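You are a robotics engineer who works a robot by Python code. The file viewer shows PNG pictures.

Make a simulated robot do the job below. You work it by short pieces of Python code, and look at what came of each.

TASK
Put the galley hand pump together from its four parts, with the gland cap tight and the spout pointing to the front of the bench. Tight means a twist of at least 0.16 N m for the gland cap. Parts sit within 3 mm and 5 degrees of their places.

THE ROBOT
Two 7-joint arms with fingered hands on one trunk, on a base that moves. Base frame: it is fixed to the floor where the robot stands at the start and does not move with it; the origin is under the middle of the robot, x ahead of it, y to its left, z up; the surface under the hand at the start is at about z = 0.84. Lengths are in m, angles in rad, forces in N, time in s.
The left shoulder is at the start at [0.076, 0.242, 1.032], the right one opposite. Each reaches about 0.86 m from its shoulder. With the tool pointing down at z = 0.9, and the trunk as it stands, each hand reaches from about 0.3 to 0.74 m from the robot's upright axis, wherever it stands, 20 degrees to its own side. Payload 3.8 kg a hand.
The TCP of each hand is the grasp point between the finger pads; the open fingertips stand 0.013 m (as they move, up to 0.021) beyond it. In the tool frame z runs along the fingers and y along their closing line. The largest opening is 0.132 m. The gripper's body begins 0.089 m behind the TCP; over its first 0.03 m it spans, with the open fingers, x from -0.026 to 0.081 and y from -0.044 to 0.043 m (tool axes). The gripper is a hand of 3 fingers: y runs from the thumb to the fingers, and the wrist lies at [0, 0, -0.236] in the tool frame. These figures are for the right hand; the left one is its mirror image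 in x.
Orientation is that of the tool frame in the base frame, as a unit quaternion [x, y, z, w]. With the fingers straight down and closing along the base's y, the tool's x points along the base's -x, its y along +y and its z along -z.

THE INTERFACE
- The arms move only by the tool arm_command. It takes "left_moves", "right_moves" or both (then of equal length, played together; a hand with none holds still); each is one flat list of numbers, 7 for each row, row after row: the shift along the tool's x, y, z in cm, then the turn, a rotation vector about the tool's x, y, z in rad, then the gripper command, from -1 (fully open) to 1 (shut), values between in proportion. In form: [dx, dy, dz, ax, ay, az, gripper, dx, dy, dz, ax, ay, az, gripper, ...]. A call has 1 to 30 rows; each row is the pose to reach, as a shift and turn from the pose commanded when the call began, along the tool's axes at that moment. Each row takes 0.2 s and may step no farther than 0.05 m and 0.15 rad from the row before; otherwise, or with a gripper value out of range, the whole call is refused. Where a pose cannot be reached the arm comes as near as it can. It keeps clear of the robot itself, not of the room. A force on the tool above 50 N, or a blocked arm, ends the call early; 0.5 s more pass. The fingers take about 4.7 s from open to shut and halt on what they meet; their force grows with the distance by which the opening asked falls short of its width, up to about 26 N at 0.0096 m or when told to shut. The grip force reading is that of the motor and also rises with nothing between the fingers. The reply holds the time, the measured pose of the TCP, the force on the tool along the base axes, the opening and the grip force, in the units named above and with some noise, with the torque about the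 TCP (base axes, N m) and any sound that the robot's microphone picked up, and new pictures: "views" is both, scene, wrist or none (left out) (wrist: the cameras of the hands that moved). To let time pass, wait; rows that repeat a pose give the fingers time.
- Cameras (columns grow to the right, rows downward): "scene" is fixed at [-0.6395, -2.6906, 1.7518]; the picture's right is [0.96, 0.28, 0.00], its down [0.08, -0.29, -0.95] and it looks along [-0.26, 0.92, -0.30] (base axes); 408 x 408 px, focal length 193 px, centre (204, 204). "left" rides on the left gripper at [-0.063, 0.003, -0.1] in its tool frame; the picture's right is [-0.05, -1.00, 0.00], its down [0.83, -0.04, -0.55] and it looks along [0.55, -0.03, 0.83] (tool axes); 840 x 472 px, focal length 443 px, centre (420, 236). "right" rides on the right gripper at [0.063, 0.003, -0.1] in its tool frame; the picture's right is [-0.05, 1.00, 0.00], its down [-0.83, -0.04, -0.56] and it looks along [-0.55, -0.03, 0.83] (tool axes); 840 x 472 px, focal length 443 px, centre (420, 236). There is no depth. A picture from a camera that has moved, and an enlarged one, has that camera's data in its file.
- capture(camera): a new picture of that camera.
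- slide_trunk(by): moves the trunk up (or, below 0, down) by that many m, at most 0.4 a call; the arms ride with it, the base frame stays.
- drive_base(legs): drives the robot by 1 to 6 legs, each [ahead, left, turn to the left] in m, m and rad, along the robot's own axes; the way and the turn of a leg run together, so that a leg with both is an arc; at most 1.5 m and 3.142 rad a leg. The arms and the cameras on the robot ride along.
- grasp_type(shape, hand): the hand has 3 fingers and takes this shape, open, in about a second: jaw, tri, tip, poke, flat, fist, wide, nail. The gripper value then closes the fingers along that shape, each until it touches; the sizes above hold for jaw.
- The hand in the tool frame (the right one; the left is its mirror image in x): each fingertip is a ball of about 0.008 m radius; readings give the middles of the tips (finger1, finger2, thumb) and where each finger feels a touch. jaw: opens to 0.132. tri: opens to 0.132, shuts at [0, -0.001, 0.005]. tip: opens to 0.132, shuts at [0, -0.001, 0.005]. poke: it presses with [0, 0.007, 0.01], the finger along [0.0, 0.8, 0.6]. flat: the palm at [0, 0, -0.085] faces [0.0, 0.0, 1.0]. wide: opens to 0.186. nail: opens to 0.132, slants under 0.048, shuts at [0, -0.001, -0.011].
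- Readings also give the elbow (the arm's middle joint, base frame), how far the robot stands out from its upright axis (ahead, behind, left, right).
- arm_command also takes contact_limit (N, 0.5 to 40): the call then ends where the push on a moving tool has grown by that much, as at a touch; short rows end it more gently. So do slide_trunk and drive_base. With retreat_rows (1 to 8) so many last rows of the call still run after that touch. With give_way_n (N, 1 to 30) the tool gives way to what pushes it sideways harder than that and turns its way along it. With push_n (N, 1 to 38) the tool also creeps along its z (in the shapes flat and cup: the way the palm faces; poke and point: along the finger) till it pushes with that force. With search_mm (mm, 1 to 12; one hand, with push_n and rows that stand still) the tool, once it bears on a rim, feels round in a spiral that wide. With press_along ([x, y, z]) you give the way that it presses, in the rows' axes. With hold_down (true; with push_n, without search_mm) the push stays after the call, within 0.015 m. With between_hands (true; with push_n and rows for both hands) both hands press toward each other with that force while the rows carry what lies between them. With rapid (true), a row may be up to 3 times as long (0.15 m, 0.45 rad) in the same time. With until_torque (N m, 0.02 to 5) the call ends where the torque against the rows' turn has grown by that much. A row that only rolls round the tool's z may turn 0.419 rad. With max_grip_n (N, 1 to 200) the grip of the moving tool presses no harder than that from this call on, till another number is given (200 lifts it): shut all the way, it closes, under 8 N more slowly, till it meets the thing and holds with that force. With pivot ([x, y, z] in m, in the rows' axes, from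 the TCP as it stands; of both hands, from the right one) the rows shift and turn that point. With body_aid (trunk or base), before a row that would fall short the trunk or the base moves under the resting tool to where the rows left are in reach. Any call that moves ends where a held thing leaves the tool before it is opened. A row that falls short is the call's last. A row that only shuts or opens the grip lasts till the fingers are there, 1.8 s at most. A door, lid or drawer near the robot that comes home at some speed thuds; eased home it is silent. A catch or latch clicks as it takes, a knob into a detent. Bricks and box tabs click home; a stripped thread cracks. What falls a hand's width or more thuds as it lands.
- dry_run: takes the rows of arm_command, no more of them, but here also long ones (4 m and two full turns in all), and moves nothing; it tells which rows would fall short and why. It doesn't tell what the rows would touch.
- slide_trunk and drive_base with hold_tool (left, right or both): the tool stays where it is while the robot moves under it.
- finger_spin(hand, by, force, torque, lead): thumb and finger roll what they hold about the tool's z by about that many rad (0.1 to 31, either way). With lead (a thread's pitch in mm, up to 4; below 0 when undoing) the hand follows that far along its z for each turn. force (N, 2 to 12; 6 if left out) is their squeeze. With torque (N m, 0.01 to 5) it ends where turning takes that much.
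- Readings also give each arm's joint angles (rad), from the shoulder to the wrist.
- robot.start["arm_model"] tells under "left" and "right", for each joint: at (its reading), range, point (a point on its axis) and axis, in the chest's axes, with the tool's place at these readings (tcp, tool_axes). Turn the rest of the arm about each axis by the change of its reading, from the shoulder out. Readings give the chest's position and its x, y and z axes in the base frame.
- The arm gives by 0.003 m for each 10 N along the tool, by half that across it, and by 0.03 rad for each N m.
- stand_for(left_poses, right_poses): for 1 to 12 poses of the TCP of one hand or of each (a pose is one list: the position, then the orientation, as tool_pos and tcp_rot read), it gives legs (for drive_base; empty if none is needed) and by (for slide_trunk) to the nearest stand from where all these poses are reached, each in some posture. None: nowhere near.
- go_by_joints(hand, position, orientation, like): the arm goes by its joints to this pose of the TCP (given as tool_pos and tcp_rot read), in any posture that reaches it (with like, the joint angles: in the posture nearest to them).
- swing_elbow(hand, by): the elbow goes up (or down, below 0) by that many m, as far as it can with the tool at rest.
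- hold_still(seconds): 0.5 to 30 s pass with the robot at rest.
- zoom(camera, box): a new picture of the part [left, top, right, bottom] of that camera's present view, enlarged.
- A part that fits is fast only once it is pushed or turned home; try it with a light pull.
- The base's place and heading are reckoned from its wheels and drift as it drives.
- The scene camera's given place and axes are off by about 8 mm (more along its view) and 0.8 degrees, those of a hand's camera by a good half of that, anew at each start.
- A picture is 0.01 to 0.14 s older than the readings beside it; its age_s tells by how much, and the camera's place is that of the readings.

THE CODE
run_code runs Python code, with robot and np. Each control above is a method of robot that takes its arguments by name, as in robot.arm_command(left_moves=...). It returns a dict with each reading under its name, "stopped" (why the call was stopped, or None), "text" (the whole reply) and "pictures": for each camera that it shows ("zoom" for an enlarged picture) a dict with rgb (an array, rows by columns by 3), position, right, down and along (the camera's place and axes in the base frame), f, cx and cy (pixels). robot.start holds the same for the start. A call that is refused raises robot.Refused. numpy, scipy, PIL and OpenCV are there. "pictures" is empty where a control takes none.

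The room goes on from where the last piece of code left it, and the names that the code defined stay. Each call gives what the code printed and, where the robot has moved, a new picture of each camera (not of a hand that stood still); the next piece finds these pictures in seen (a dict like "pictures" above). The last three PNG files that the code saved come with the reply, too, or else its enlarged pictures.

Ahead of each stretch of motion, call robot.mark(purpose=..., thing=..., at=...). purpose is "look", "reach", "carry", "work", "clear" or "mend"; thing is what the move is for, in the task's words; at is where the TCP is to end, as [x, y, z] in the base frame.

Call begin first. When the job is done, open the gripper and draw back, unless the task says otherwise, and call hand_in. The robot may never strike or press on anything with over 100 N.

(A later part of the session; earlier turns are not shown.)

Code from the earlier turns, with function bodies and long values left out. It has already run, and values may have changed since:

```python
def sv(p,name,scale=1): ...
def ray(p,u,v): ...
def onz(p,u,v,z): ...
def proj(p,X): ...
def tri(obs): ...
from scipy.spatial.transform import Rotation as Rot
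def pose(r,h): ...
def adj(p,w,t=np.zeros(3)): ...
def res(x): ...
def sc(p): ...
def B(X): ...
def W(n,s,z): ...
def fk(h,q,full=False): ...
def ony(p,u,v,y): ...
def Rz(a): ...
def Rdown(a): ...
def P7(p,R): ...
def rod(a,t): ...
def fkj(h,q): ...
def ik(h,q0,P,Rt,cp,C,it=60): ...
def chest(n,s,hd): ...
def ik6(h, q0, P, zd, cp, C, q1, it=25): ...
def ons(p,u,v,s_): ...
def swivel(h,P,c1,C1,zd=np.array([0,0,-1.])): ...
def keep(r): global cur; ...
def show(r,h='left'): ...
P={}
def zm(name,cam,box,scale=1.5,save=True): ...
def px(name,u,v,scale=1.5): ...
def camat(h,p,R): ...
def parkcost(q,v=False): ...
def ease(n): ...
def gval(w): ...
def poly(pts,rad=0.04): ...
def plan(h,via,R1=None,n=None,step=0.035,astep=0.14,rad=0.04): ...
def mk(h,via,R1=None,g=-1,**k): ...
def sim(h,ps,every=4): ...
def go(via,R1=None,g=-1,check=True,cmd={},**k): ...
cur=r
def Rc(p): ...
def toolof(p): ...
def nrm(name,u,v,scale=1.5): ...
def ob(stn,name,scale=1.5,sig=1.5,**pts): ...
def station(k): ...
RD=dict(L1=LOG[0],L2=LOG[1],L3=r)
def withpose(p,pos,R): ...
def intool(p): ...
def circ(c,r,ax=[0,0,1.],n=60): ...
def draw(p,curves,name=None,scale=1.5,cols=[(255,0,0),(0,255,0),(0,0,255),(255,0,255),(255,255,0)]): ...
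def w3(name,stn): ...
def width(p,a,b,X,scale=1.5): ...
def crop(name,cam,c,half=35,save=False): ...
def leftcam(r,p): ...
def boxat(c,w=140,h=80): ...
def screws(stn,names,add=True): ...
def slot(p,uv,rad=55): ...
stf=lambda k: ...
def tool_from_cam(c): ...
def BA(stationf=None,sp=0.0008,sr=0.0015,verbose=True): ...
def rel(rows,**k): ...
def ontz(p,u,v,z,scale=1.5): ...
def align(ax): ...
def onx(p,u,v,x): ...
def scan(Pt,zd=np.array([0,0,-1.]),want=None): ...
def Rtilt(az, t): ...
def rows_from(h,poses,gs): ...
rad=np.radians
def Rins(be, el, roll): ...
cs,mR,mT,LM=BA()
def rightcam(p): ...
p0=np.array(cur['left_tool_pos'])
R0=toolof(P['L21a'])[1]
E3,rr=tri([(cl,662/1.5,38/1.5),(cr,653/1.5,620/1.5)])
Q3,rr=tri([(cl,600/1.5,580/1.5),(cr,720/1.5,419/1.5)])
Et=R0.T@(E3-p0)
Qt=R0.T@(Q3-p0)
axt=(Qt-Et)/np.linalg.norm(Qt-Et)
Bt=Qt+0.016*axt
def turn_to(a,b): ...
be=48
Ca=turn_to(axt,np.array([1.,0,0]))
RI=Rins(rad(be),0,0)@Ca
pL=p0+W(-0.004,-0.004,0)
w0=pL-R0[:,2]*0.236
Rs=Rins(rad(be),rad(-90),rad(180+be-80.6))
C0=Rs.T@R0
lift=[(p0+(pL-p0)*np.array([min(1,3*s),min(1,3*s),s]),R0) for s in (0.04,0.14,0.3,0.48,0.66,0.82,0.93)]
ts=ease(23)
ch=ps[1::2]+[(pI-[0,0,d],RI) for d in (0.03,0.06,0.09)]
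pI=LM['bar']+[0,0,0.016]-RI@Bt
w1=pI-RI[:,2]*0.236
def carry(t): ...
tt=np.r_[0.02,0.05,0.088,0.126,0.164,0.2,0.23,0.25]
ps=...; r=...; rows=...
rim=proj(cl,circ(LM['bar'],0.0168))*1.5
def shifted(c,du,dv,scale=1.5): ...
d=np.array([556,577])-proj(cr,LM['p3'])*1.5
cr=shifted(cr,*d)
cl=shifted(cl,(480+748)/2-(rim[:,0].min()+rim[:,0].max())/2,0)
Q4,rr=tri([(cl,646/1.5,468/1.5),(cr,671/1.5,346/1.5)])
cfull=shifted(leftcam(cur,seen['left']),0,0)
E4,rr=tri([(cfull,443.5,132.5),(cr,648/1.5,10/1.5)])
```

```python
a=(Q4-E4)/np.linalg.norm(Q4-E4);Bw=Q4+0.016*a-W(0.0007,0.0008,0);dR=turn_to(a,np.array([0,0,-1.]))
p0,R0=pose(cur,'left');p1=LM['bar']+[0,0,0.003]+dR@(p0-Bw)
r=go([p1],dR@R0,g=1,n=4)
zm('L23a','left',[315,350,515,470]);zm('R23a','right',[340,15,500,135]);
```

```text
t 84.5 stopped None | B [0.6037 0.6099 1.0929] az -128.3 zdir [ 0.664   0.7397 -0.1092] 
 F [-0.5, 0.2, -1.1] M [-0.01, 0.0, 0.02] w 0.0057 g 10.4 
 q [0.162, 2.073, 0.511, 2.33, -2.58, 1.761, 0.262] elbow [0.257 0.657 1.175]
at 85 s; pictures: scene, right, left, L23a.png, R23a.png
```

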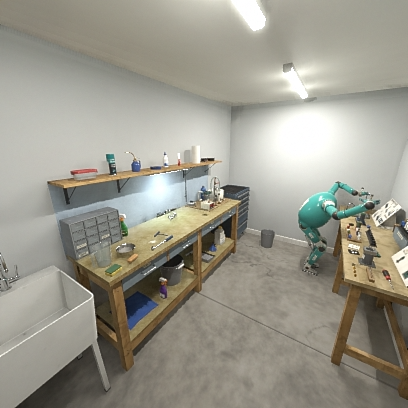

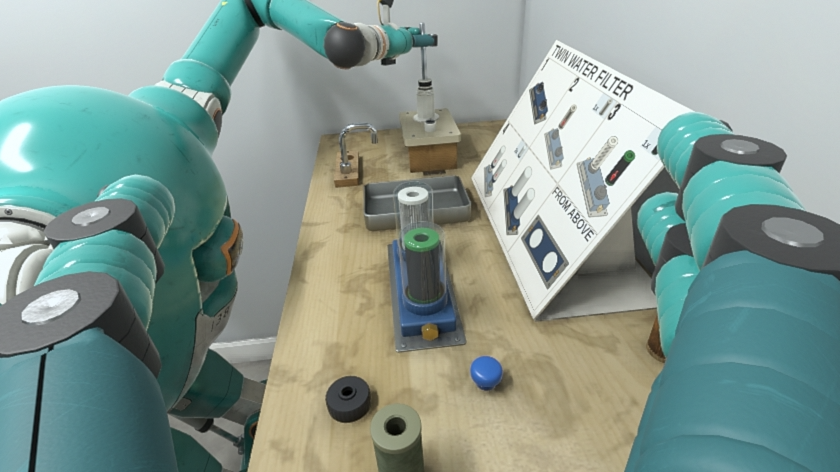

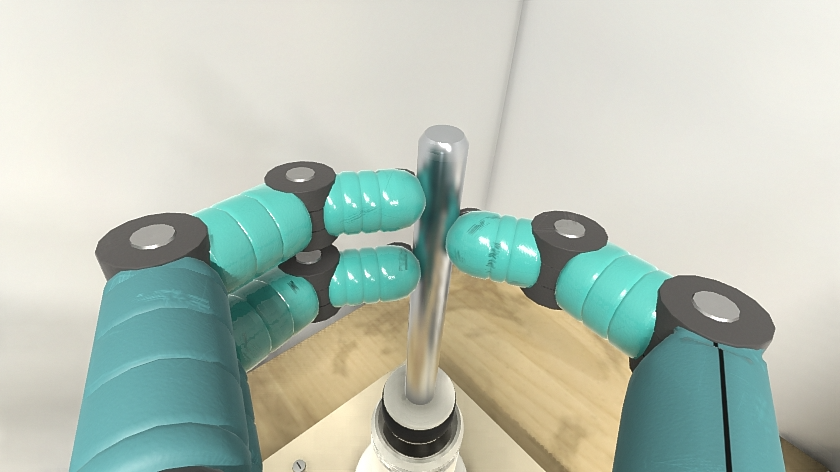

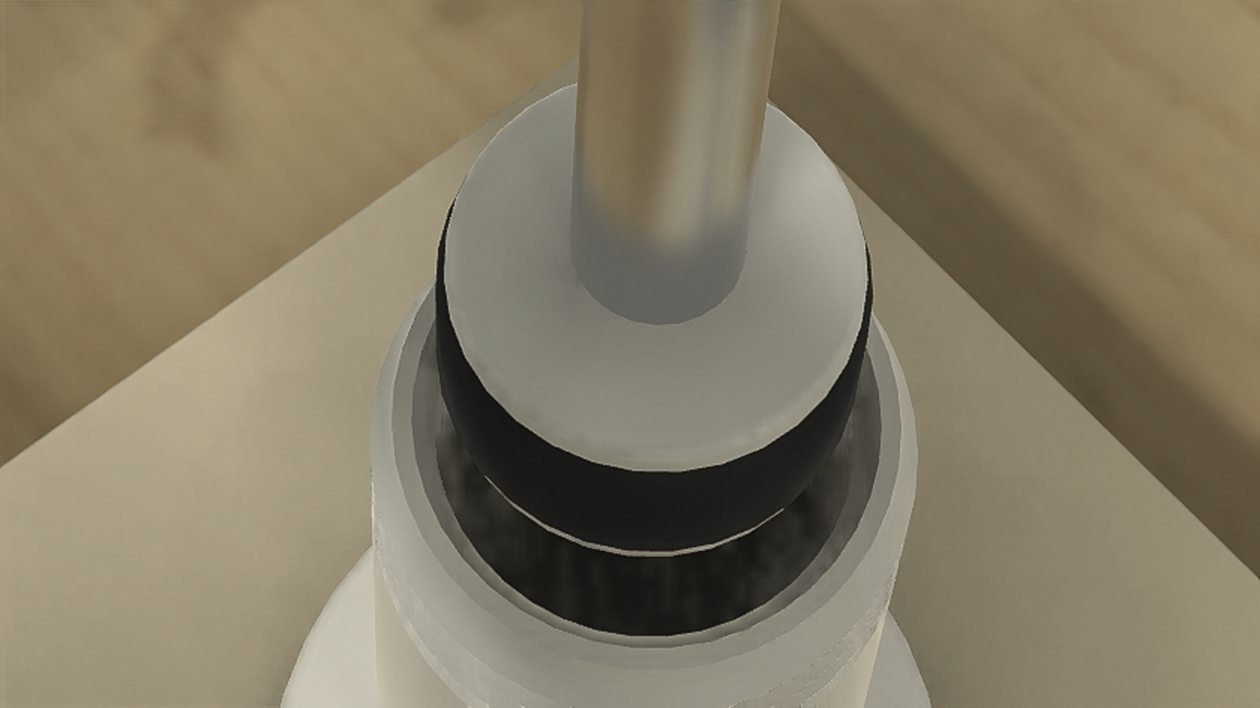

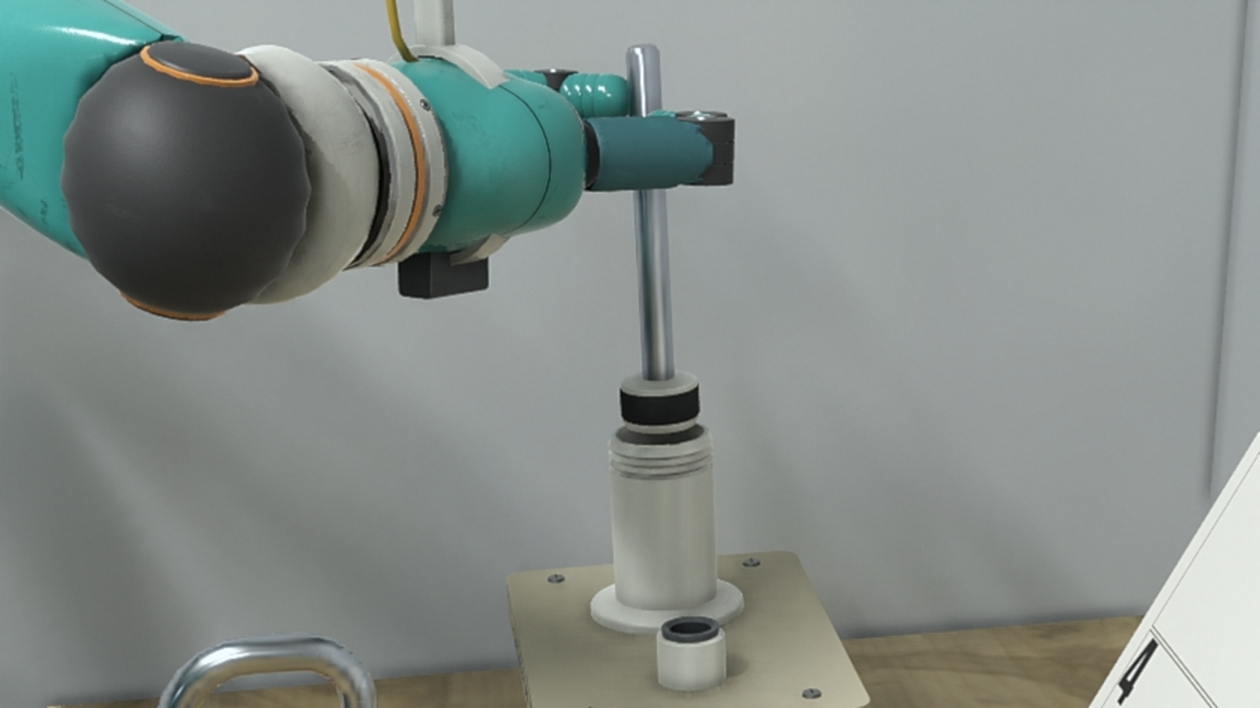

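```python
p0,R0=pose(cur,'left');o=W(-0.0004,-0.0005,0)
ps=[(p0+o-[0,0,z],R0) for z in (0.002,0.004,0.007,0.010,0.014,0.019,0.024,0.029,0.034,0.039,0.044,0.049,0.054,0.059,0.064,0.069,0.073,0.076)]
r=rel(rows_from('left',ps,[1]*len(ps)),contact_limit=4)
zm('L24a','left',[215,100,645,470]);zm('R24a','right',[340,15,500,135]);
```

```text
t 88.5 stopped None | B [0.6044 0.6101 1.0179] az -128.0 zdir [ 0.6618  0.7419 -0.1079] 
 F [0.8, -0.1, -0.9] M [-0.01, -0.02, 0.01] w 0.0057 g 10.3 
 q [-0.086, 2.185, 0.454, 2.361, -2.683, 1.754, 0.562] elbow [0.284 0.639 1.186]
{'left_mean force': None, 'left_fingertips': [[-0.0121, 0.0102, -0.0101], [0.0116, 0.0108, -0.0109], [-0.0005, -0.013, -0.0125]], 'left_touch': [[-0.011, 0.0042, -0.0092], [0.0135, 0.0046, -0.0045], [0.0017, -0.0072, -0.0061]]} ["left joints allow a turn about the tool's z of: [3.84, -2.618]"]
at 89 s; pictures: scene, left, L24a.png, R24a.png
```

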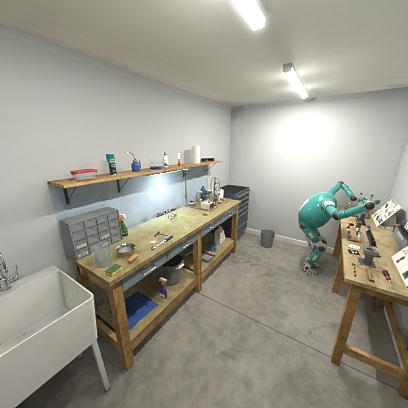

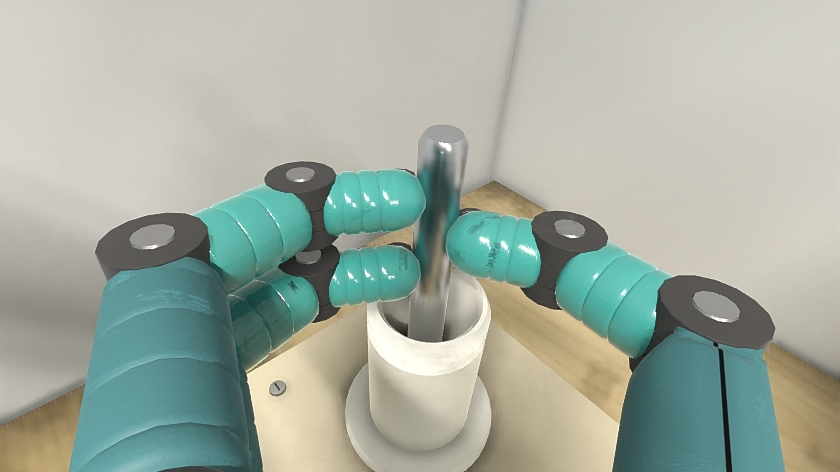

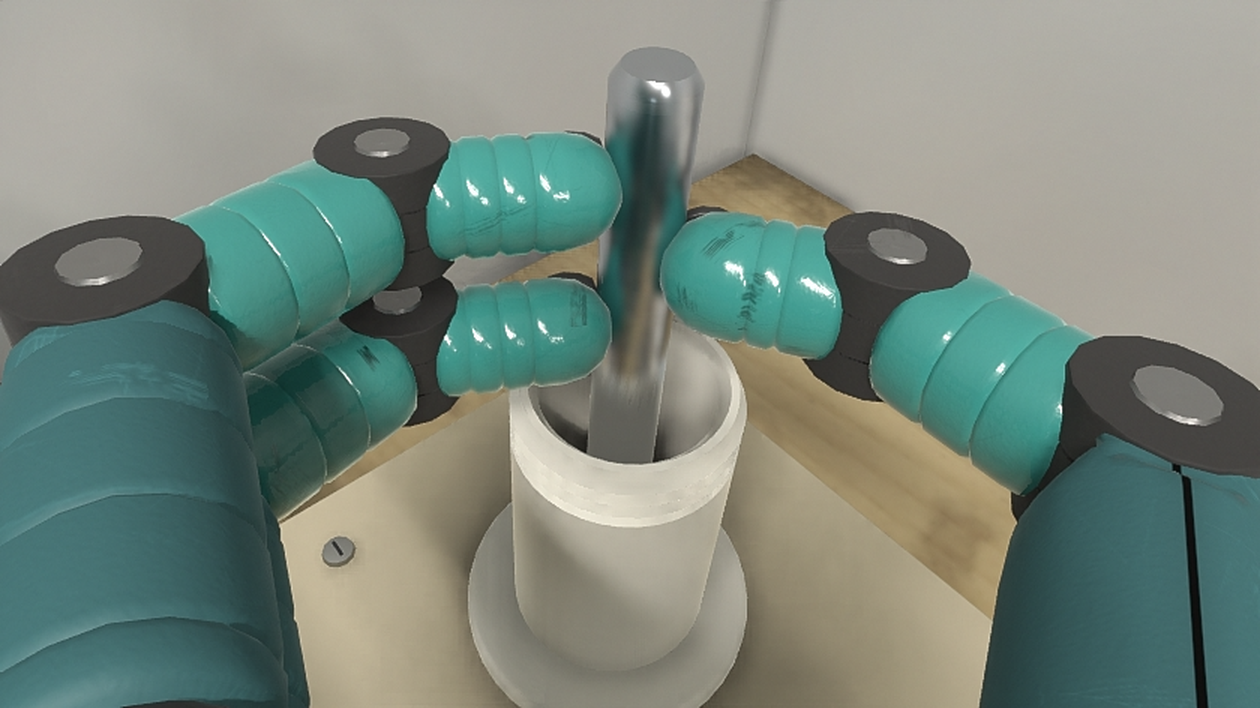

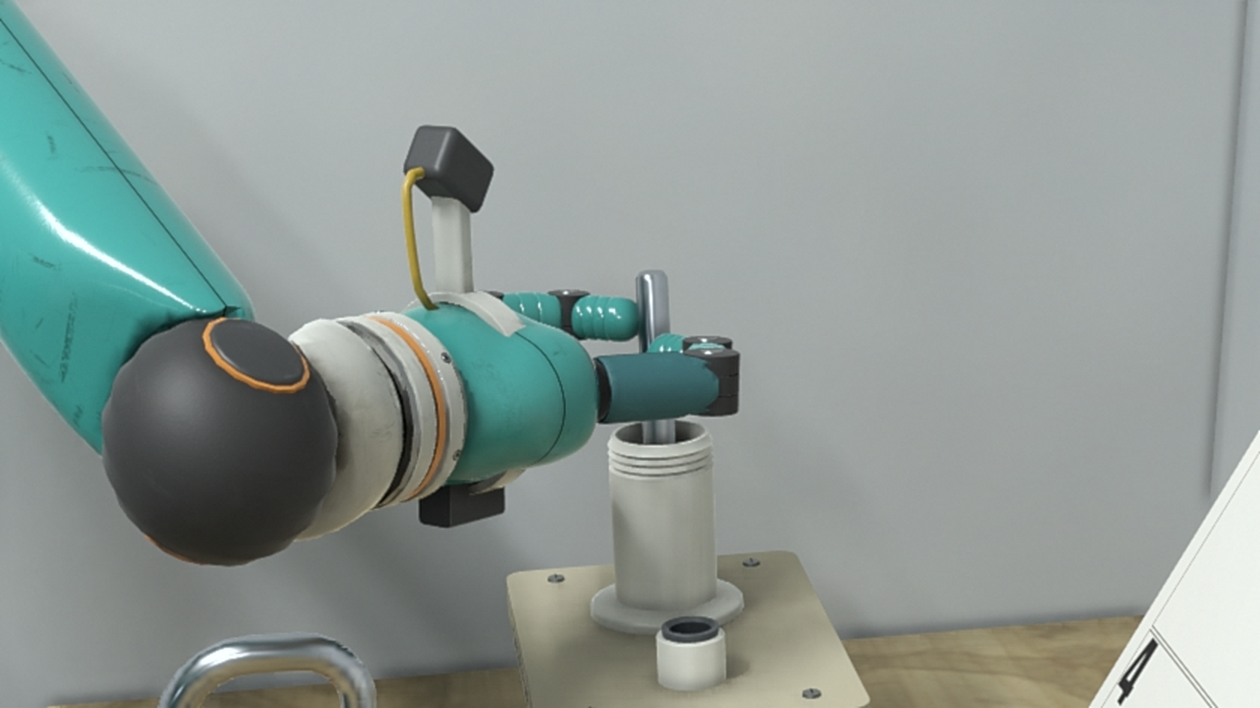

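```python
p0,R0=pose(cur,'left')
ps=[(p0-[0,0,z],R0) for z in (0.002,0.004,0.0055)]
r=rel(rows_from('left',ps,[1]*len(ps)),contact_limit=2.5)
robot.mark(purpose='clear',thing='plunger of the hand pump',at=[float(a) for a in p0+[0,0,0.06]])
r=rel([[0,0,0,0,0,0,gval(0.03)]]*2)
zm('L25a','left',[215,100,645,470]);zm('R25a','right',[355,50,495,135]);
```

```text
t 89.4 stopped None | B [0.6032 0.6103 1.0129] az -127.8 zdir [ 0.6642  0.7399 -0.1065] 
 F [-0.3, 0.6, -0.3] M [0.01, -0.01, 0.02] w 0.0057 g 10.2 
 q [-0.106, 2.196, 0.45, 2.363, -2.69, 1.758, 0.586] elbow [0.285 0.64  1.188]
{'left_mean force': None, 'left_fingertips': [[-0.0121, 0.0102, -0.0101], [0.0116, 0.0108, -0.0109], [-0.0005, -0.013, -0.0125]], 'left_touch': [[-0.0125, 0.0039, -0.0085], [0.0139, 0.0051, -0.0043], [0.0017, -0.0062, -0.0062]]} ["left joints allow a turn about the tool's z of: [3.84, -2.618]"]
t 91.0 stopped None | B [0.6031 0.6103 1.0131] az -127.6 zdir [ 0.663   0.7405 -0.1096] 
 F [0.0, 0.1, 0.2] M [-0.02, 0.02, 0.03] w 0.0289 g 0.1 
 q [-0.105, 2.196, 0.45, 2.363, -2.688, 1.758, 0.586] elbow [0.288 0.64  1.187]
{'left_mean force': [0.13, -0.18, -0.18], 'left_fingertips': [[-0.0116, 0.0233, -0.0099], [0.0118, 0.0228, -0.0103], [-0.0003, -0.0234, -0.0121]], 'left_touch': None} ["left joints allow a turn about the tool's z of: [3.84, -2.618]"]
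at 91 s; pictures: scene, right, left, L25a.png, R25a.png
```

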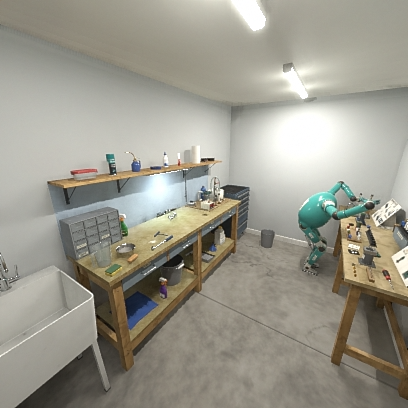

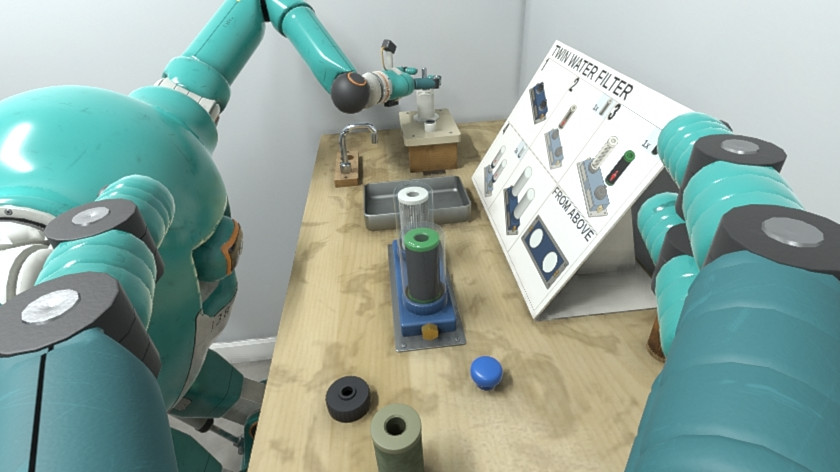

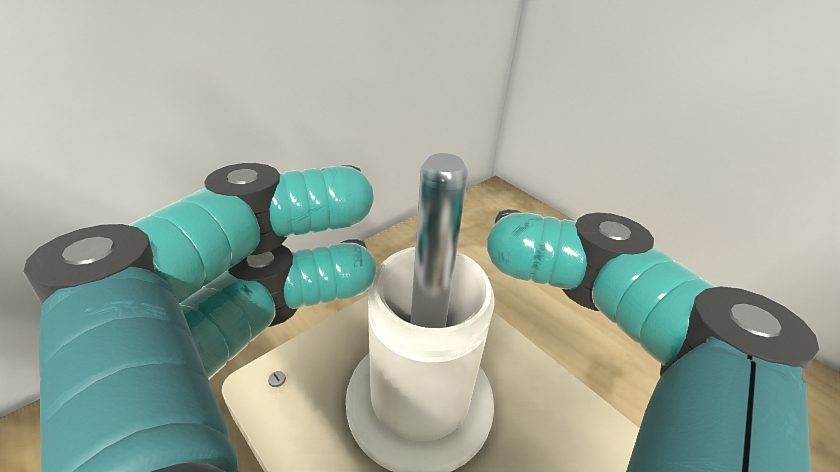

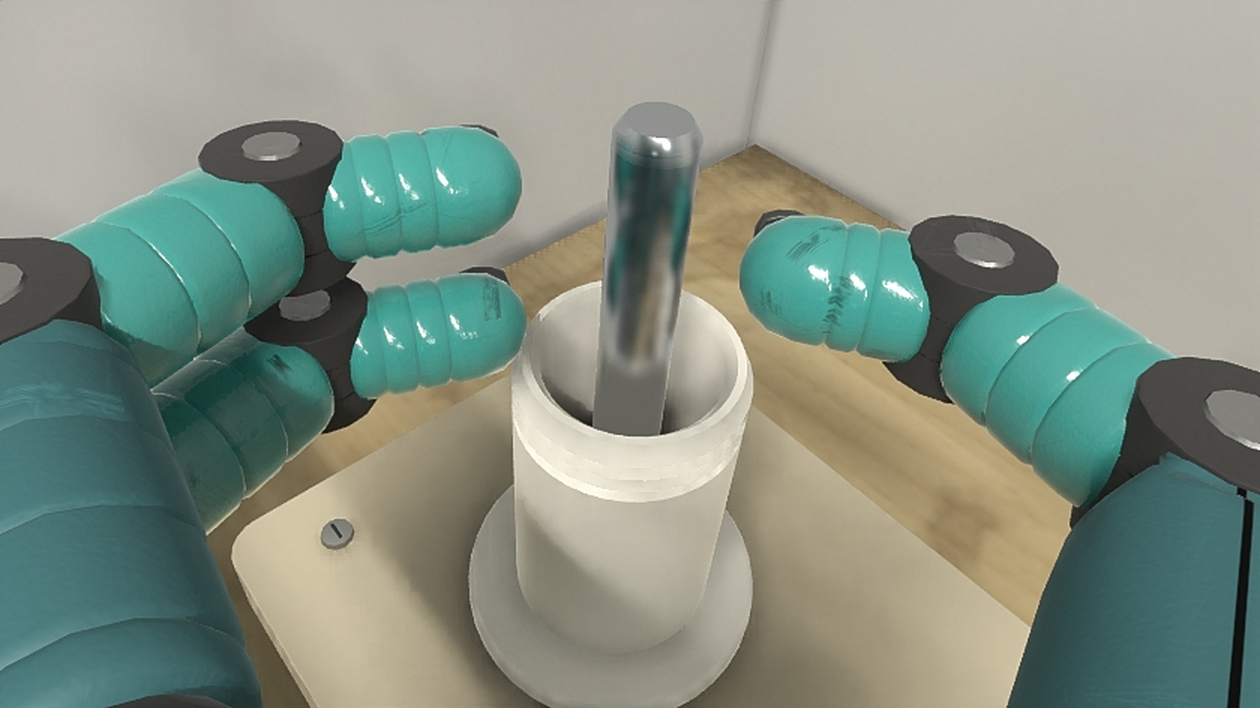

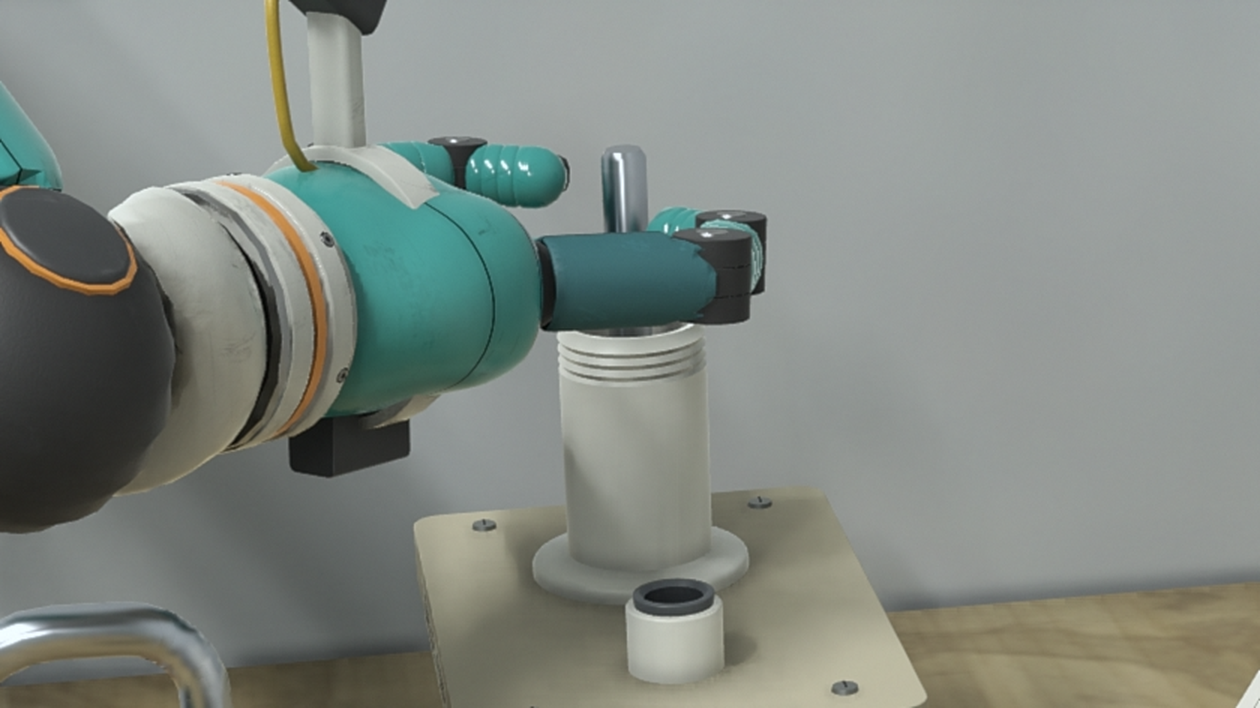

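```python
P['L25']=seen['left'];RD['L25']=cur
cr=withpose(P['R25a'],*cs['R8']);cr=shifted(cr,*(np.array([484,523])-proj(cr,LM['p3'])*1.5))
RT,rr=tri([(leftcam(cur,P['L25a']),659/1.5,120/1.5),(cr,623/1.5,149/1.5)]);print('rod top',B(RT),rr)
a=zm('Rcap','right',[280,360,420,440]);b=zm('Rknob','right',[416,333,556,413])
cf=withpose(seen['right'],*cs['R8']);print('green',B(tri([(cf,396,425),(P['R1'],60,146)])[0]))
CAP=W(0.422,-0.079,0.855)
RC=Rdown(rad(-90));p0,R0=pose(cur,'left')
via=[W(0.585,0.585,1.075),W(0.5,0.25,1.06),W(0.44,0.0,1.04),CAP+[0,0,0.13]]
ps=plan('left',via,RC,step=0.035);print(len(ps))
print(robot.dry_run(left_moves=rows_from('left',ps+[(CAP,RC)],[0]*(len(ps)+1)))['text']);sim('left',ps+[(CAP,RC)],3)
```

```text
rod top [0.6014 0.6049 1.0344] [array([ 0.1, -0.2]), array([-0.1,  0.1])]
green [ 0.4769 -0.1694  0.9302]
25
left hand would fall short: row 8, 9, 10, 11, 12, 13, 14, 15, 16, 17, 18, 19, 20, 21, 22, 23, 24, 25, 26 (row 8: joint 2, 6 at its end (1 is at the shoulder); short by 0.011 m and 0.017 rad; another posture of the arm reaches the last pose; with body_aid the robot looks for a place from which the rows are in reach)
left fingertips at the last pose, as now bent (base frame): [[0.365, -0.175, 0.863], [0.358, -0.198, 0.864], [0.407, -0.199, 0.865]]
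0 [-0.07  2.19  0.44  2.37 -2.65  1.76  0.57] 0.0 elbow [0.28 0.64 1.19] wrist [0.45 0.43 1.05]
3 [ 0.12  2.3   0.64  2.36 -2.16  1.83  0.55] 0.0 elbow [0.28 0.61 1.23] wrist [0.44 0.37 1.14]
6 [ 0.    2.57  0.94  2.26 -1.69  1.87  0.78] 0.0 elbow [0.31 0.54 1.27] wrist [0.43 0.28 1.18]
9 [-0.17  2.57  1.28  2.08 -1.39  1.96  0.98] 0.0473 elbow [0.34 0.54 1.26] wrist [0.44 0.26 1.23]
12 [-0.23  2.57  1.43  1.92 -1.16  1.93  1.19] 0.1004 elbow [0.34 0.54 1.25] wrist [0.45 0.26 1.29]
15 [-0.25  2.57  1.52  1.79 -1.    1.83  1.36] 0.1556 elbow [0.34 0.54 1.25] wrist [0.47 0.28 1.33]
18 [-0.26  2.57  1.57  1.7  -0.89  1.68  1.51] 0.2156 elbow [0.34 0.54 1.25] wrist [0.47 0.29 1.35]
21 [-0.27  2.57  1.57  1.69 -0.83  1.44  1.65] 0.2754 elbow [0.35 0.54 1.25] wrist [0.48 0.29 1.35]
24 [-0.32  2.57  1.57  1.74 -0.87  1.27  1.76] 0.3097 elbow [0.35 0.54 1.24] wrist [0.48 0.28 1.33]
25 [-0.59  2.57  1.56  1.95 -1.24  1.17  2.05] 0.3404 elbow [0.39 0.55 1.2 ] wrist [0.5  0.27 1.2 ]
at 91 s; pictures: scene, Rcap.png, Rknob.png
```

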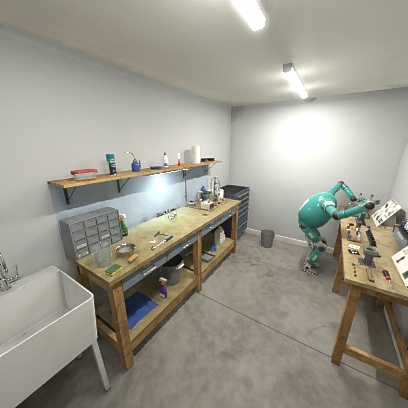

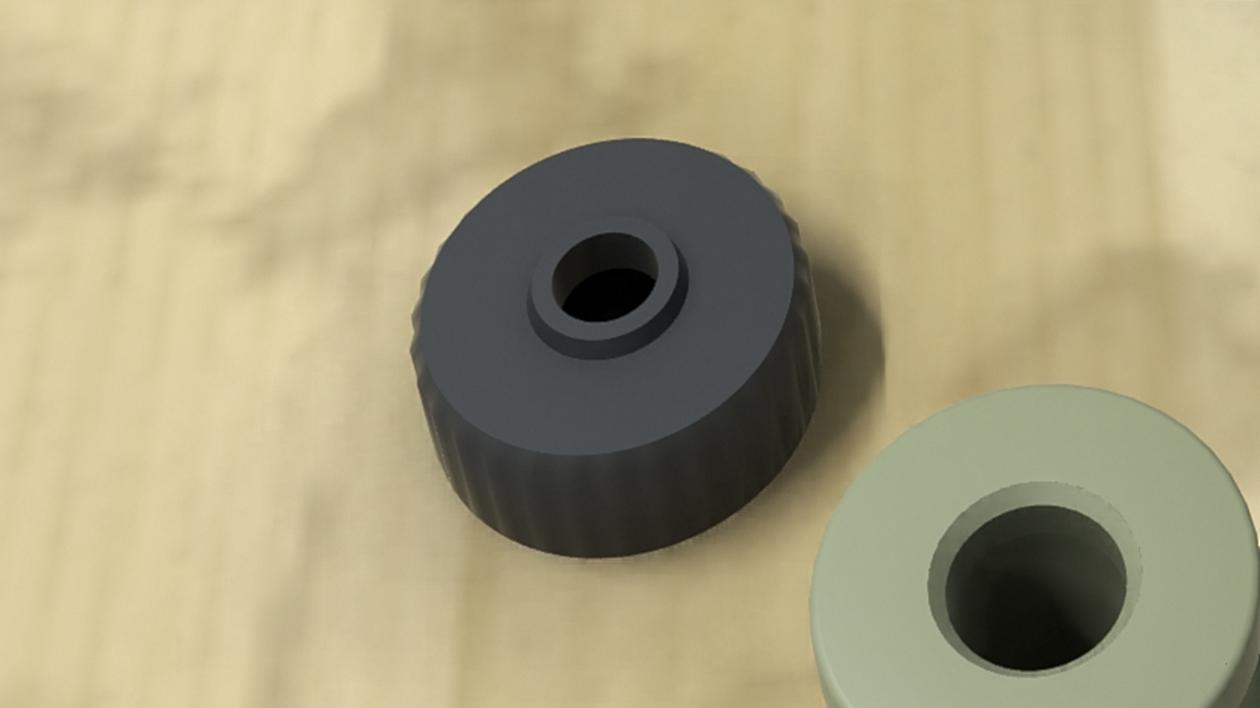

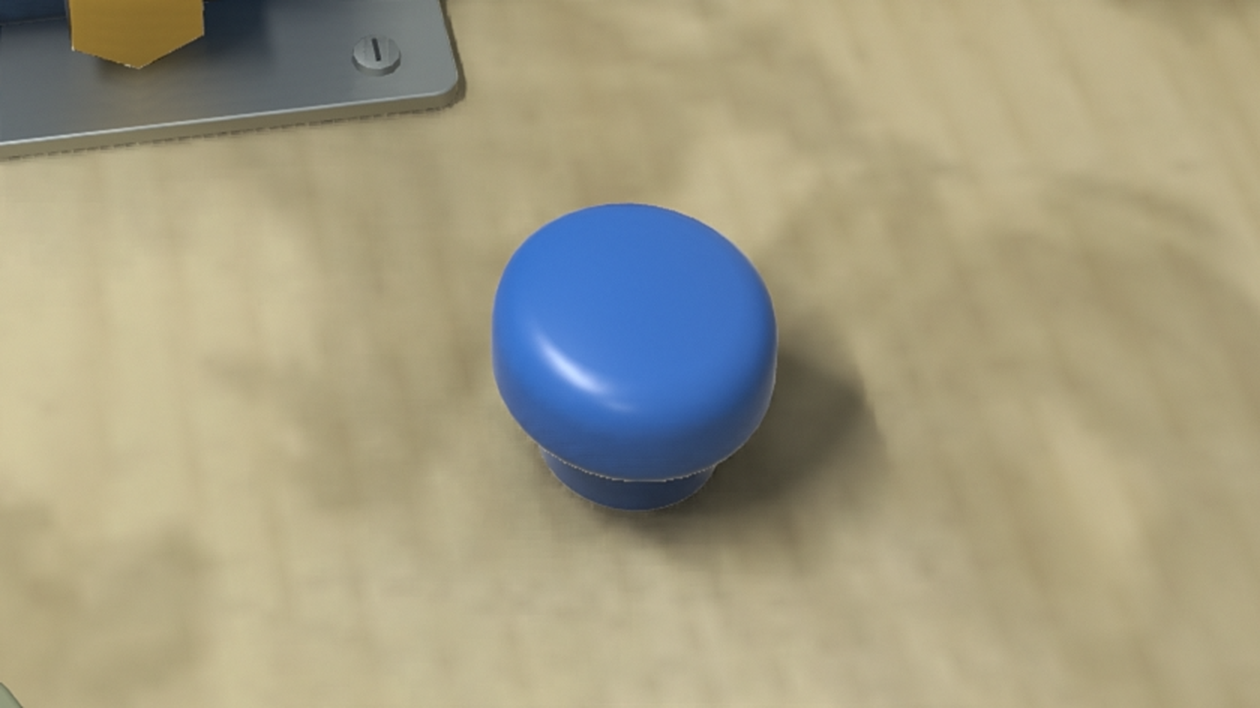

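```python
c1=np.array(cur['chest position']);C1=np.array(cur['chest axes']).T
q0=np.array(cur['left_joint angles']);p0,R0=pose(cur,'left')
pa=W(0.59,0.585,1.075);Ra=Rins(rad(48),rad(-28),0)
qa=q0
for p,R in plan('left',[p0+[0,0,0.04],pa],Ra): qa,e,_=ik('left',qa,p,R,c1,C1)
print(qa.round(2),e)
pb=W(0.425,-0.07,1.0)
qb,e,_=ik('left',[2.4,0.55,-1.5,1.4,-1.1,1.6,2.0],pb,RC,c1,C1);print(qb.round(2),e)
for t in np.linspace(0,1,11):
    p,R,ps_,_=fkj('left',qa+(qb-qa)*t);p=c1+C1@p;ps_=c1+ps_@C1.T
    print(round(t,1),'tcp',B(p).round(3),'z',B(C1@R[:,2]).round(2),'wrist',B(ps_[5]).round(2),'elbow',B(ps_[3]).round(2))
```

```text
[ 0.24  2.09  0.64  2.24 -2.08  1.72  0.15] 3.4690653571123136e-06
[ 2.64  0.18 -1.29  1.3  -1.09  1.63  1.71] 4.1283773404461844e-07
0.0 tcp [0.59  0.585 1.075] z [ 0.59  0.66 -0.47] wrist [0.45 0.43 1.19] elbow [0.25 0.65 1.19]
0.1 tcp [0.585 0.62  1.039] z [ 0.52  0.55 -0.65] wrist [0.46 0.49 1.19] elbow [0.24 0.68 1.14]
0.2 tcp [0.599 0.61  0.991] z [ 0.48  0.33 -0.81] wrist [0.48 0.53 1.18] elbow [0.26 0.69 1.08]
0.3 tcp [0.626 0.554 0.952] z [ 0.45  0.06 -0.89] wrist [0.52 0.54 1.16] elbow [0.3  0.68 1.03]
0.4 tcp [0.654 0.462 0.934] z [ 0.37 -0.21 -0.9 ] wrist [0.57 0.51 1.15] elbow [0.35 0.65 0.99]
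0.5 tcp [0.667 0.347 0.942] z [ 0.24 -0.41 -0.88] wrist [0.61 0.44 1.15] elbow [0.41 0.6  0.99]
0.6 tcp [0.652 0.227 0.967] z [ 0.08 -0.51 -0.86] wrist [0.63 0.35 1.17] elbow [0.47 0.54 1.01]
0.7 tcp [0.609 0.118 0.995] z [-0.06 -0.49 -0.87] wrist [0.62 0.23 1.2 ] elbow [0.5  0.46 1.05]
0.8 tcp [0.547 0.03  1.013] z [-0.14 -0.37 -0.92] wrist [0.58 0.12 1.23] elbow [0.51 0.38 1.1 ]
0.9 tcp [ 0.48  -0.032  1.014] z [-0.12 -0.19 -0.97] wrist [0.51 0.01 1.24] elbow [0.49 0.3  1.16]
1.0 tcp [ 0.425 -0.07   1.   ] z [-0. -0. -1.] wrist [ 0.42 -0.07  1.24] elbow [0.44 0.23 1.21]
at 91 s; pictures: none, as the robot has not moved
```

```python
def jpath(qa,qb,n=9):
    for t in np.linspace(0,1,n):
        p,R,ps_,_=fkj('left',qa+(qb-qa)*t);p=c1+C1@p;ps_=c1+ps_@C1.T
        print(' ',round(t,2),'tcp',B(p).round(3),'z',B(C1@R[:,2]).round(2),'wrist',B(ps_[5]).round(2),'elbow',B(ps_[3]).round(2))
pa=W(0.585,0.585,1.095);Ra=Rins(rad(45),rad(-25),0)
qa=q0
for p,R in plan('left',[p0+[0,0,0.04],pa],Ra): qa,e,_=ik('left',qa,p,R,c1,C1)
print(qa.round(2),e)
for pb,Rb in [(W(0.54,0.45,1.085),Rins(rad(50),rad(-60),0)),(W(0.52,0.35,1.085),Rins(rad(60),rad(-70),0)),(W(0.5,0.25,1.085),Rins(rad(70),rad(-80),0))]:
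    qb,e,_=ik('left',[2.5,1.3,-1.5,1.9,-1.3,1.7,1.0],pb,Rb,c1,C1);print(qb.round(2),e);jpath(qa,qb)
```

```text
[ 0.32  2.03  0.63  2.27 -2.13  1.75  0.06] 1.0947681133383367e-05
[ 2.69  1.53 -1.49  2.11 -1.4   1.98  0.34] 2.045710810955928e-05
  0.0 tcp [0.585 0.585 1.095] z [ 0.64  0.64 -0.42] wrist [0.43 0.43 1.19] elbow [0.24 0.66 1.17]
  0.12 tcp [0.573 0.602 1.078] z [ 0.58  0.62 -0.52] wrist [0.44 0.45 1.2 ] elbow [0.24 0.67 1.16]
  0.25 tcp [0.568 0.601 1.058] z [ 0.53  0.57 -0.63] wrist [0.44 0.47 1.21] elbow [0.24 0.68 1.14]
  0.38 tcp [0.568 0.584 1.041] z [ 0.49  0.49 -0.72] wrist [0.45 0.47 1.21] elbow [0.26 0.68 1.13]
  0.5 tcp [0.571 0.555 1.032] z [ 0.46  0.4  -0.79] wrist [0.46 0.46 1.22] elbow [0.28 0.68 1.12]
  0.62 tcp [0.572 0.522 1.032] z [ 0.42  0.34 -0.84] wrist [0.47 0.44 1.23] elbow [0.3  0.67 1.13]
  0.75 tcp [0.567 0.49  1.042] z [ 0.39  0.31 -0.87] wrist [0.48 0.42 1.25] elbow [0.32 0.65 1.15]
  0.88 tcp [0.557 0.465 1.06 ] z [ 0.35  0.33 -0.88] wrist [0.47 0.39 1.27] elbow [0.34 0.64 1.18]
  1.0 tcp [0.54  0.45  1.085] z [ 0.32  0.38 -0.87] wrist [0.46 0.36 1.29] elbow [0.33 0.62 1.21]
[ 2.72  1.27 -1.48  1.98 -1.13  1.96  0.72] 1.852564521695132e-05
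  0.0 tcp [0.585 0.585 1.095] z [ 0.64  0.64 -0.42] wrist [0.43 0.43 1.19] elbow [0.24 0.66 1.17]
  0.12 tcp [0.573 0.602 1.067] z [ 0.56  0.59 -0.57] wrist [0.44 0.46 1.2 ] elbow [0.24 0.68 1.15]
  0.25 tcp [0.571 0.59  1.036] z [ 0.51  0.48 -0.72] wrist [0.45 0.48 1.2 ] elbow [0.25 0.68 1.12]
  0.38 tcp [0.576 0.554 1.013] z [ 0.46  0.33 -0.83] wrist [0.47 0.48 1.21] elbow [0.28 0.68 1.1 ]
  0.5 tcp [0.58  0.503 1.004] z [ 0.39  0.2  -0.9 ] wrist [0.49 0.46 1.22] elbow [0.31 0.67 1.1 ]
  0.62 tcp [0.577 0.449 1.009] z [ 0.32  0.12 -0.94] wrist [0.5  0.42 1.23] elbow [0.35 0.65 1.11]
  0.75 tcp [0.565 0.402 1.027] z [ 0.25  0.12 -0.96] wrist [0.51 0.37 1.25] elbow [0.38 0.62 1.14]
  0.88 tcp [0.545 0.368 1.052] z [ 0.2   0.18 -0.96] wrist [0.5  0.32 1.28] elbow [0.39 0.59 1.19]
  1.0 tcp [0.52  0.35  1.085] z [ 0.17  0.3  -0.94] wrist [0.48 0.28 1.31] elbow [0.38 0.56 1.24]
[ 2.71  1.05 -1.42  1.84 -0.96  1.86  1.04] 1.0344824202216003e-05
  0.0 tcp [0.585 0.585 1.095] z [ 0.64  0.64 -0.42] wrist [0.43 0.43 1.19] elbow [0.24 0.66 1.17]
  0.12 tcp [0.575 0.601 1.059] z [ 0.56  0.56 -0.61] wrist [0.44 0.47 1.2 ] elbow [0.24 0.68 1.14]
  0.25 tcp [0.579 0.58  1.022] z [ 0.5   0.39 -0.77] wrist [0.46 0.49 1.2 ] elbow [0.26 0.69 1.1 ]
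  0.38 tcp [0.588 0.527 0.997] z [ 0.44  0.19 -0.88] wrist [0.48 0.48 1.2 ] elbow [0.29 0.68 1.08]
  0.5 tcp [0.592 0.457 0.992] z [ 0.35  0.01 -0.94] wrist [0.51 0.45 1.21] elbow [0.34 0.66 1.08]
  0.62 tcp [0.584 0.384 1.004] z [ 0.24 -0.08 -0.97] wrist [0.53 0.4  1.23] elbow [0.39 0.63 1.1 ]
  0.75 tcp [0.563 0.322 1.027] z [ 0.14 -0.08 -0.99] wrist [0.53 0.34 1.26] elbow [0.42 0.59 1.14]
  0.88 tcp [0.533 0.277 1.054] z [ 0.08  0.02 -1.  ] wrist [0.51 0.27 1.29] elbow [0.43 0.54 1.19]
  1.0 tcp [0.5   0.25  1.085] z [ 0.06  0.16 -0.98] wrist [0.49 0.21 1.32] elbow [0.42 0.5  1.26]
at 91 s; pictures: none, as the robot has not moved
```

```python
Ra=Rins(rad(15),rad(-25),rad(-10));pa=W(0.425,0.45,1.19)+Ra[:,2]*0.236
qa=q0;psa=plan('left',[p0+[0,0,0.06],pa],Ra,step=0.025,rad=0.02)
for p,R in psa: qa,e,_=ik('left',qa,p,R,c1,C1)
print(qa.round(2),e,len(psa),[B(p).round(3) for p,R in psa[:6]])
Rb=Rins(rad(5),rad(-35),rad(-25));pb=W(0.44,0.41,1.225)+Rb[:,2]*0.236
for q1 in (2.2,2.6):
    qb,e,_=ik('left',[q1,1.6,0.95-q1,2.2,-2.0,1.4,0.0],pb,Rb,c1,C1);print(qb.round(2),e);jpath(qa,qb)
```

```text
[ 0.38  1.91  0.62  2.3  -2.12  1.32 -0.08] 9.99503748622418e-06 9 [array([0.603, 0.61 , 1.018]), array([0.603, 0.61 , 1.033]), array([0.603, 0.61 , 1.058]), array([0.607, 0.595, 1.075]), array([0.614, 0.572, 1.079]), array([0.62 , 0.548, 1.083])]
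[ 2.26  1.75 -1.16  2.32 -1.9   1.39  0.09] 1.1711543699442099e-05
  0.0 tcp [0.632 0.505 1.09 ] z [ 0.88  0.23 -0.42] wrist [0.42 0.45 1.19] elbow [0.24 0.68 1.14]
  0.12 tcp [0.632 0.507 1.087] z [ 0.87  0.23 -0.44] wrist [0.43 0.45 1.19] elbow [0.24 0.68 1.14]
  0.25 tcp [0.633 0.504 1.083] z [ 0.86  0.21 -0.47] wrist [0.43 0.45 1.19] elbow [0.25 0.68 1.13]
  0.38 tcp [0.635 0.496 1.08 ] z [ 0.85  0.18 -0.49] wrist [0.43 0.45 1.2 ] elbow [0.25 0.68 1.13]
  0.5 tcp [0.637 0.485 1.078] z [ 0.85  0.15 -0.51] wrist [0.44 0.45 1.2 ] elbow [0.26 0.68 1.13]
  0.62 tcp [0.638 0.47  1.078] z [ 0.84  0.12 -0.53] wrist [0.44 0.44 1.2 ] elbow [0.27 0.68 1.13]
  0.75 tcp [0.638 0.455 1.08 ] z [ 0.83  0.1  -0.55] wrist [0.44 0.43 1.21] elbow [0.28 0.67 1.14]
  0.88 tcp [0.636 0.44  1.084] z [ 0.82  0.08 -0.56] wrist [0.44 0.42 1.22] elbow [0.29 0.67 1.15]
  1.0 tcp [0.633 0.427 1.09 ] z [ 0.82  0.07 -0.57] wrist [0.44 0.41 1.23] elbow [0.29 0.66 1.16]
[ 2.64  1.76 -1.59  2.32 -1.9   1.33  0.11] 1.2263520712685755e-05
  0.0 tcp [0.632 0.505 1.09 ] z [ 0.88  0.23 -0.42] wrist [0.42 0.45 1.19] elbow [0.24 0.68 1.14]
  0.12 tcp [0.633 0.506 1.085] z [ 0.87  0.22 -0.44] wrist [0.43 0.45 1.19] elbow [0.24 0.68 1.14]
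  0.25 tcp [0.636 0.502 1.08 ] z [ 0.86  0.2  -0.47] wrist [0.43 0.45 1.19] elbow [0.25 0.68 1.13]
  0.38 tcp [0.639 0.492 1.077] z [ 0.85  0.17 -0.49] wrist [0.44 0.45 1.19] elbow [0.26 0.68 1.13]
  0.5 tcp [0.642 0.479 1.075] z [ 0.85  0.14 -0.51] wrist [0.44 0.45 1.2 ] elbow [0.27 0.68 1.13]
  0.62 tcp [0.643 0.464 1.076] z [ 0.84  0.11 -0.53] wrist [0.44 0.44 1.2 ] elbow [0.27 0.68 1.14]
  0.75 tcp [0.642 0.449 1.079] z [ 0.83  0.08 -0.55] wrist [0.45 0.43 1.21] elbow [0.28 0.67 1.15]
  0.88 tcp [0.639 0.436 1.083] z [ 0.82  0.07 -0.56] wrist [0.44 0.42 1.22] elbow [0.28 0.67 1.16]
  1.0 tcp [0.633 0.427 1.09 ] z [ 0.82  0.07 -0.57] wrist [0.44 0.41 1.23] elbow [0.28 0.66 1.17]
at 91 s; pictures: none, as the robot has not moved
```

```python
qb,e,_=ik('left',[2.25,1.6,-1.3,2.2,-2.0,1.4,0.0],pb,Rb,c1,C1)
robot.mark(purpose='clear',thing='plunger of the hand pump',at=[float(a) for a in pa])
r=go([p0+[0,0,0.06],pa],Ra,g=-1,step=0.025,rad=0.02)
if r and r['stopped'] is None:
    jpath(np.array(r['left_joint angles']),qb,5)
    if abs(r['left_joint angles'][1]-1.9)<0.15:
        robot.mark(purpose='reach',thing='gland cap',at=[float(a) for a in CAP])
        r=keep(robot.go_by_joints(hand='left',position=P7(pb,Rb)[:3],orientation=P7(pb,Rb)[3:],like=[float(a) for a in qb]));show(r)
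        via=[W(0.53,0.2,1.06),W(0.44,0.0,1.04),CAP+[0,0,0.13]]
        ps=plan('left',via,RC,step=0.035);print(len(ps))
        print(robot.dry_run(left_moves=rows_from('left',ps+[(CAP,RC)],[0]*(len(ps)+1)))['text']);sim('left',ps+[(CAP,RC)],3)
```

```text
t 93.1 stopped None | B [0.6315 0.5044 1.0894] az -143.0 zdir [ 0.8733  0.2374 -0.4253] 
 F [0.3, 0.3, 0.4] M [0.01, -0.02, -0.02] w 0.1317 g 0.1 
 q [0.349, 1.93, 0.641, 2.293, -2.114, 1.318, -0.073] elbow [0.24  0.678 1.144]
  0.0 tcp [0.633 0.504 1.091] z [ 0.87  0.24 -0.43] wrist [0.43 0.45 1.19] elbow [0.24 0.68 1.15]
  0.25 tcp [0.633 0.506 1.084] z [ 0.86  0.21 -0.47] wrist [0.43 0.46 1.19] elbow [0.24 0.68 1.13]
  0.5 tcp [0.637 0.487 1.078] z [ 0.84  0.16 -0.51] wrist [0.44 0.45 1.2 ] elbow [0.26 0.68 1.13]
  0.75 tcp [0.639 0.456 1.08 ] z [ 0.83  0.1  -0.55] wrist [0.44 0.43 1.21] elbow [0.28 0.67 1.14]
  1.0 tcp [0.633 0.427 1.09 ] z [ 0.82  0.07 -0.57] wrist [0.44 0.41 1.23] elbow [0.29 0.66 1.16]
t 97.6 stopped None | B [0.634  0.4253 1.0901] az -135.9 zdir [ 0.8162  0.0752 -0.5728] 
 F [-0.5, -0.2, -0.5] M [-0.03, 0.02, -0.01] w 0.1317 g 0.0 
 q [2.215, 1.74, -1.107, 2.314, -1.899, 1.408, 0.087] elbow [0.3   0.662 1.154]
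19
every row is in reach
left fingertips at the last pose, as now bent (base frame): [[0.314, -0.158, 0.851], [0.307, -0.181, 0.851], [0.453, -0.211, 0.852]]
0 [ 2.22  1.71 -1.1   2.32 -1.9   1.44  0.12] 0.0 elbow [0.31 0.66 1.16] wrist [0.44 0.4  1.23]
3 [ 2.36  1.38 -1.11  2.31 -1.76  1.77  0.53] 0.0 elbow [0.39 0.6  1.18] wrist [0.43 0.31 1.24]
6 [ 2.57  1.06 -1.27  2.17 -1.51  1.83  0.96] 0.0 elbow [0.43 0.5  1.23] wrist [0.42 0.21 1.26]
9 [ 2.7   0.78 -1.36  1.95 -1.29  1.77  1.25] 0.0 elbow [0.44 0.41 1.26] wrist [0.41 0.11 1.27]
12 [ 2.72  0.52 -1.33  1.69 -1.15  1.74  1.47] 0.0 elbow [0.44 0.33 1.26] wrist [0.41 0.03 1.27]
15 [ 2.69  0.27 -1.3   1.42 -1.1   1.67  1.64] 0.0 elbow [0.44 0.25 1.23] wrist [ 0.41 -0.04  1.25]
18 [ 2.64  0.15 -1.32  1.28 -1.09  1.59  1.71] 0.0 elbow [0.44 0.22 1.2 ] wrist [ 0.42 -0.08  1.22]
19 [ 2.46  0.09 -1.49  1.42 -1.25  1.37  1.79] 0.0 elbow [0.46 0.21 1.14] wrist [ 0.42 -0.08  1.09]
at 98 s; pictures: scene, right, left
```

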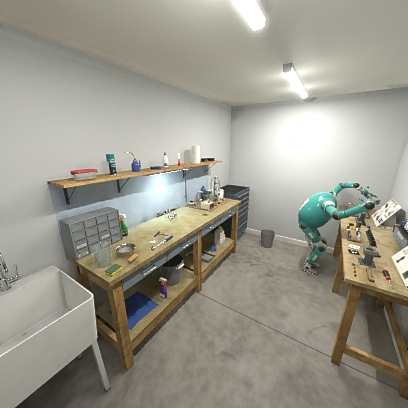

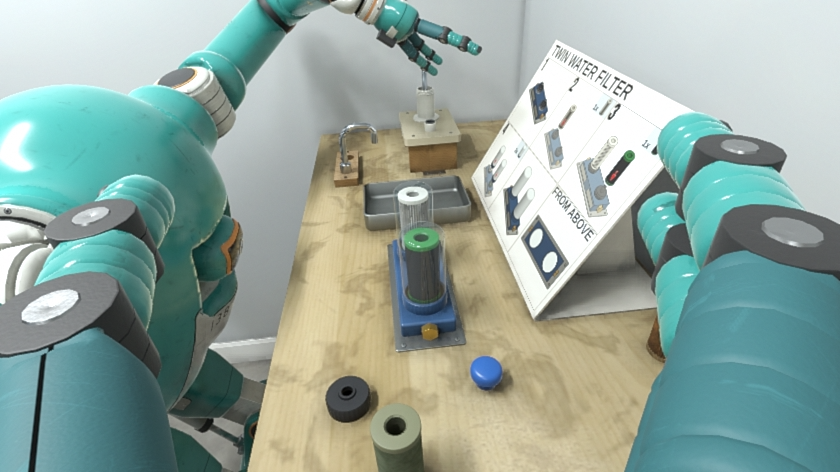

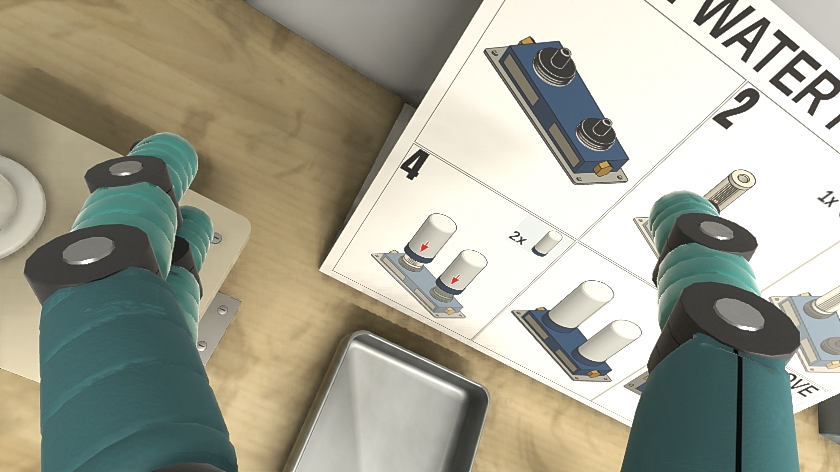

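```python
r=keep(robot.grasp_type(shape='jaw',hand='left'))
via=[W(0.53,0.2,1.065),W(0.44,0.0,1.04),CAP+[0,0,0.11]]
r=go(via,RC,g=gval(0.075),step=0.035)
P['L26']=robot.capture(camera='left')['pictures']['left'];RD['L26']=cur
c=proj(leftcam(cur,P['L26']),CAP);zm('L26a','left',boxat(c,240,135));
```

```text
t 102.6 stopped None | B [ 0.4178 -0.0784  0.9665] az -90.1 zdir [-0.0012 -0.0016 -1.    ] 
 F [0.6, 0.5, -0.6] M [0.0, 0.0, 0.0] w 0.0755 g 0.1 
 q [2.574, 0.134, -1.29, 1.33, -1.162, 1.592, 1.752] elbow [0.45  0.221 1.184]
at 103 s; pictures: scene, right, left, L26a.png
```

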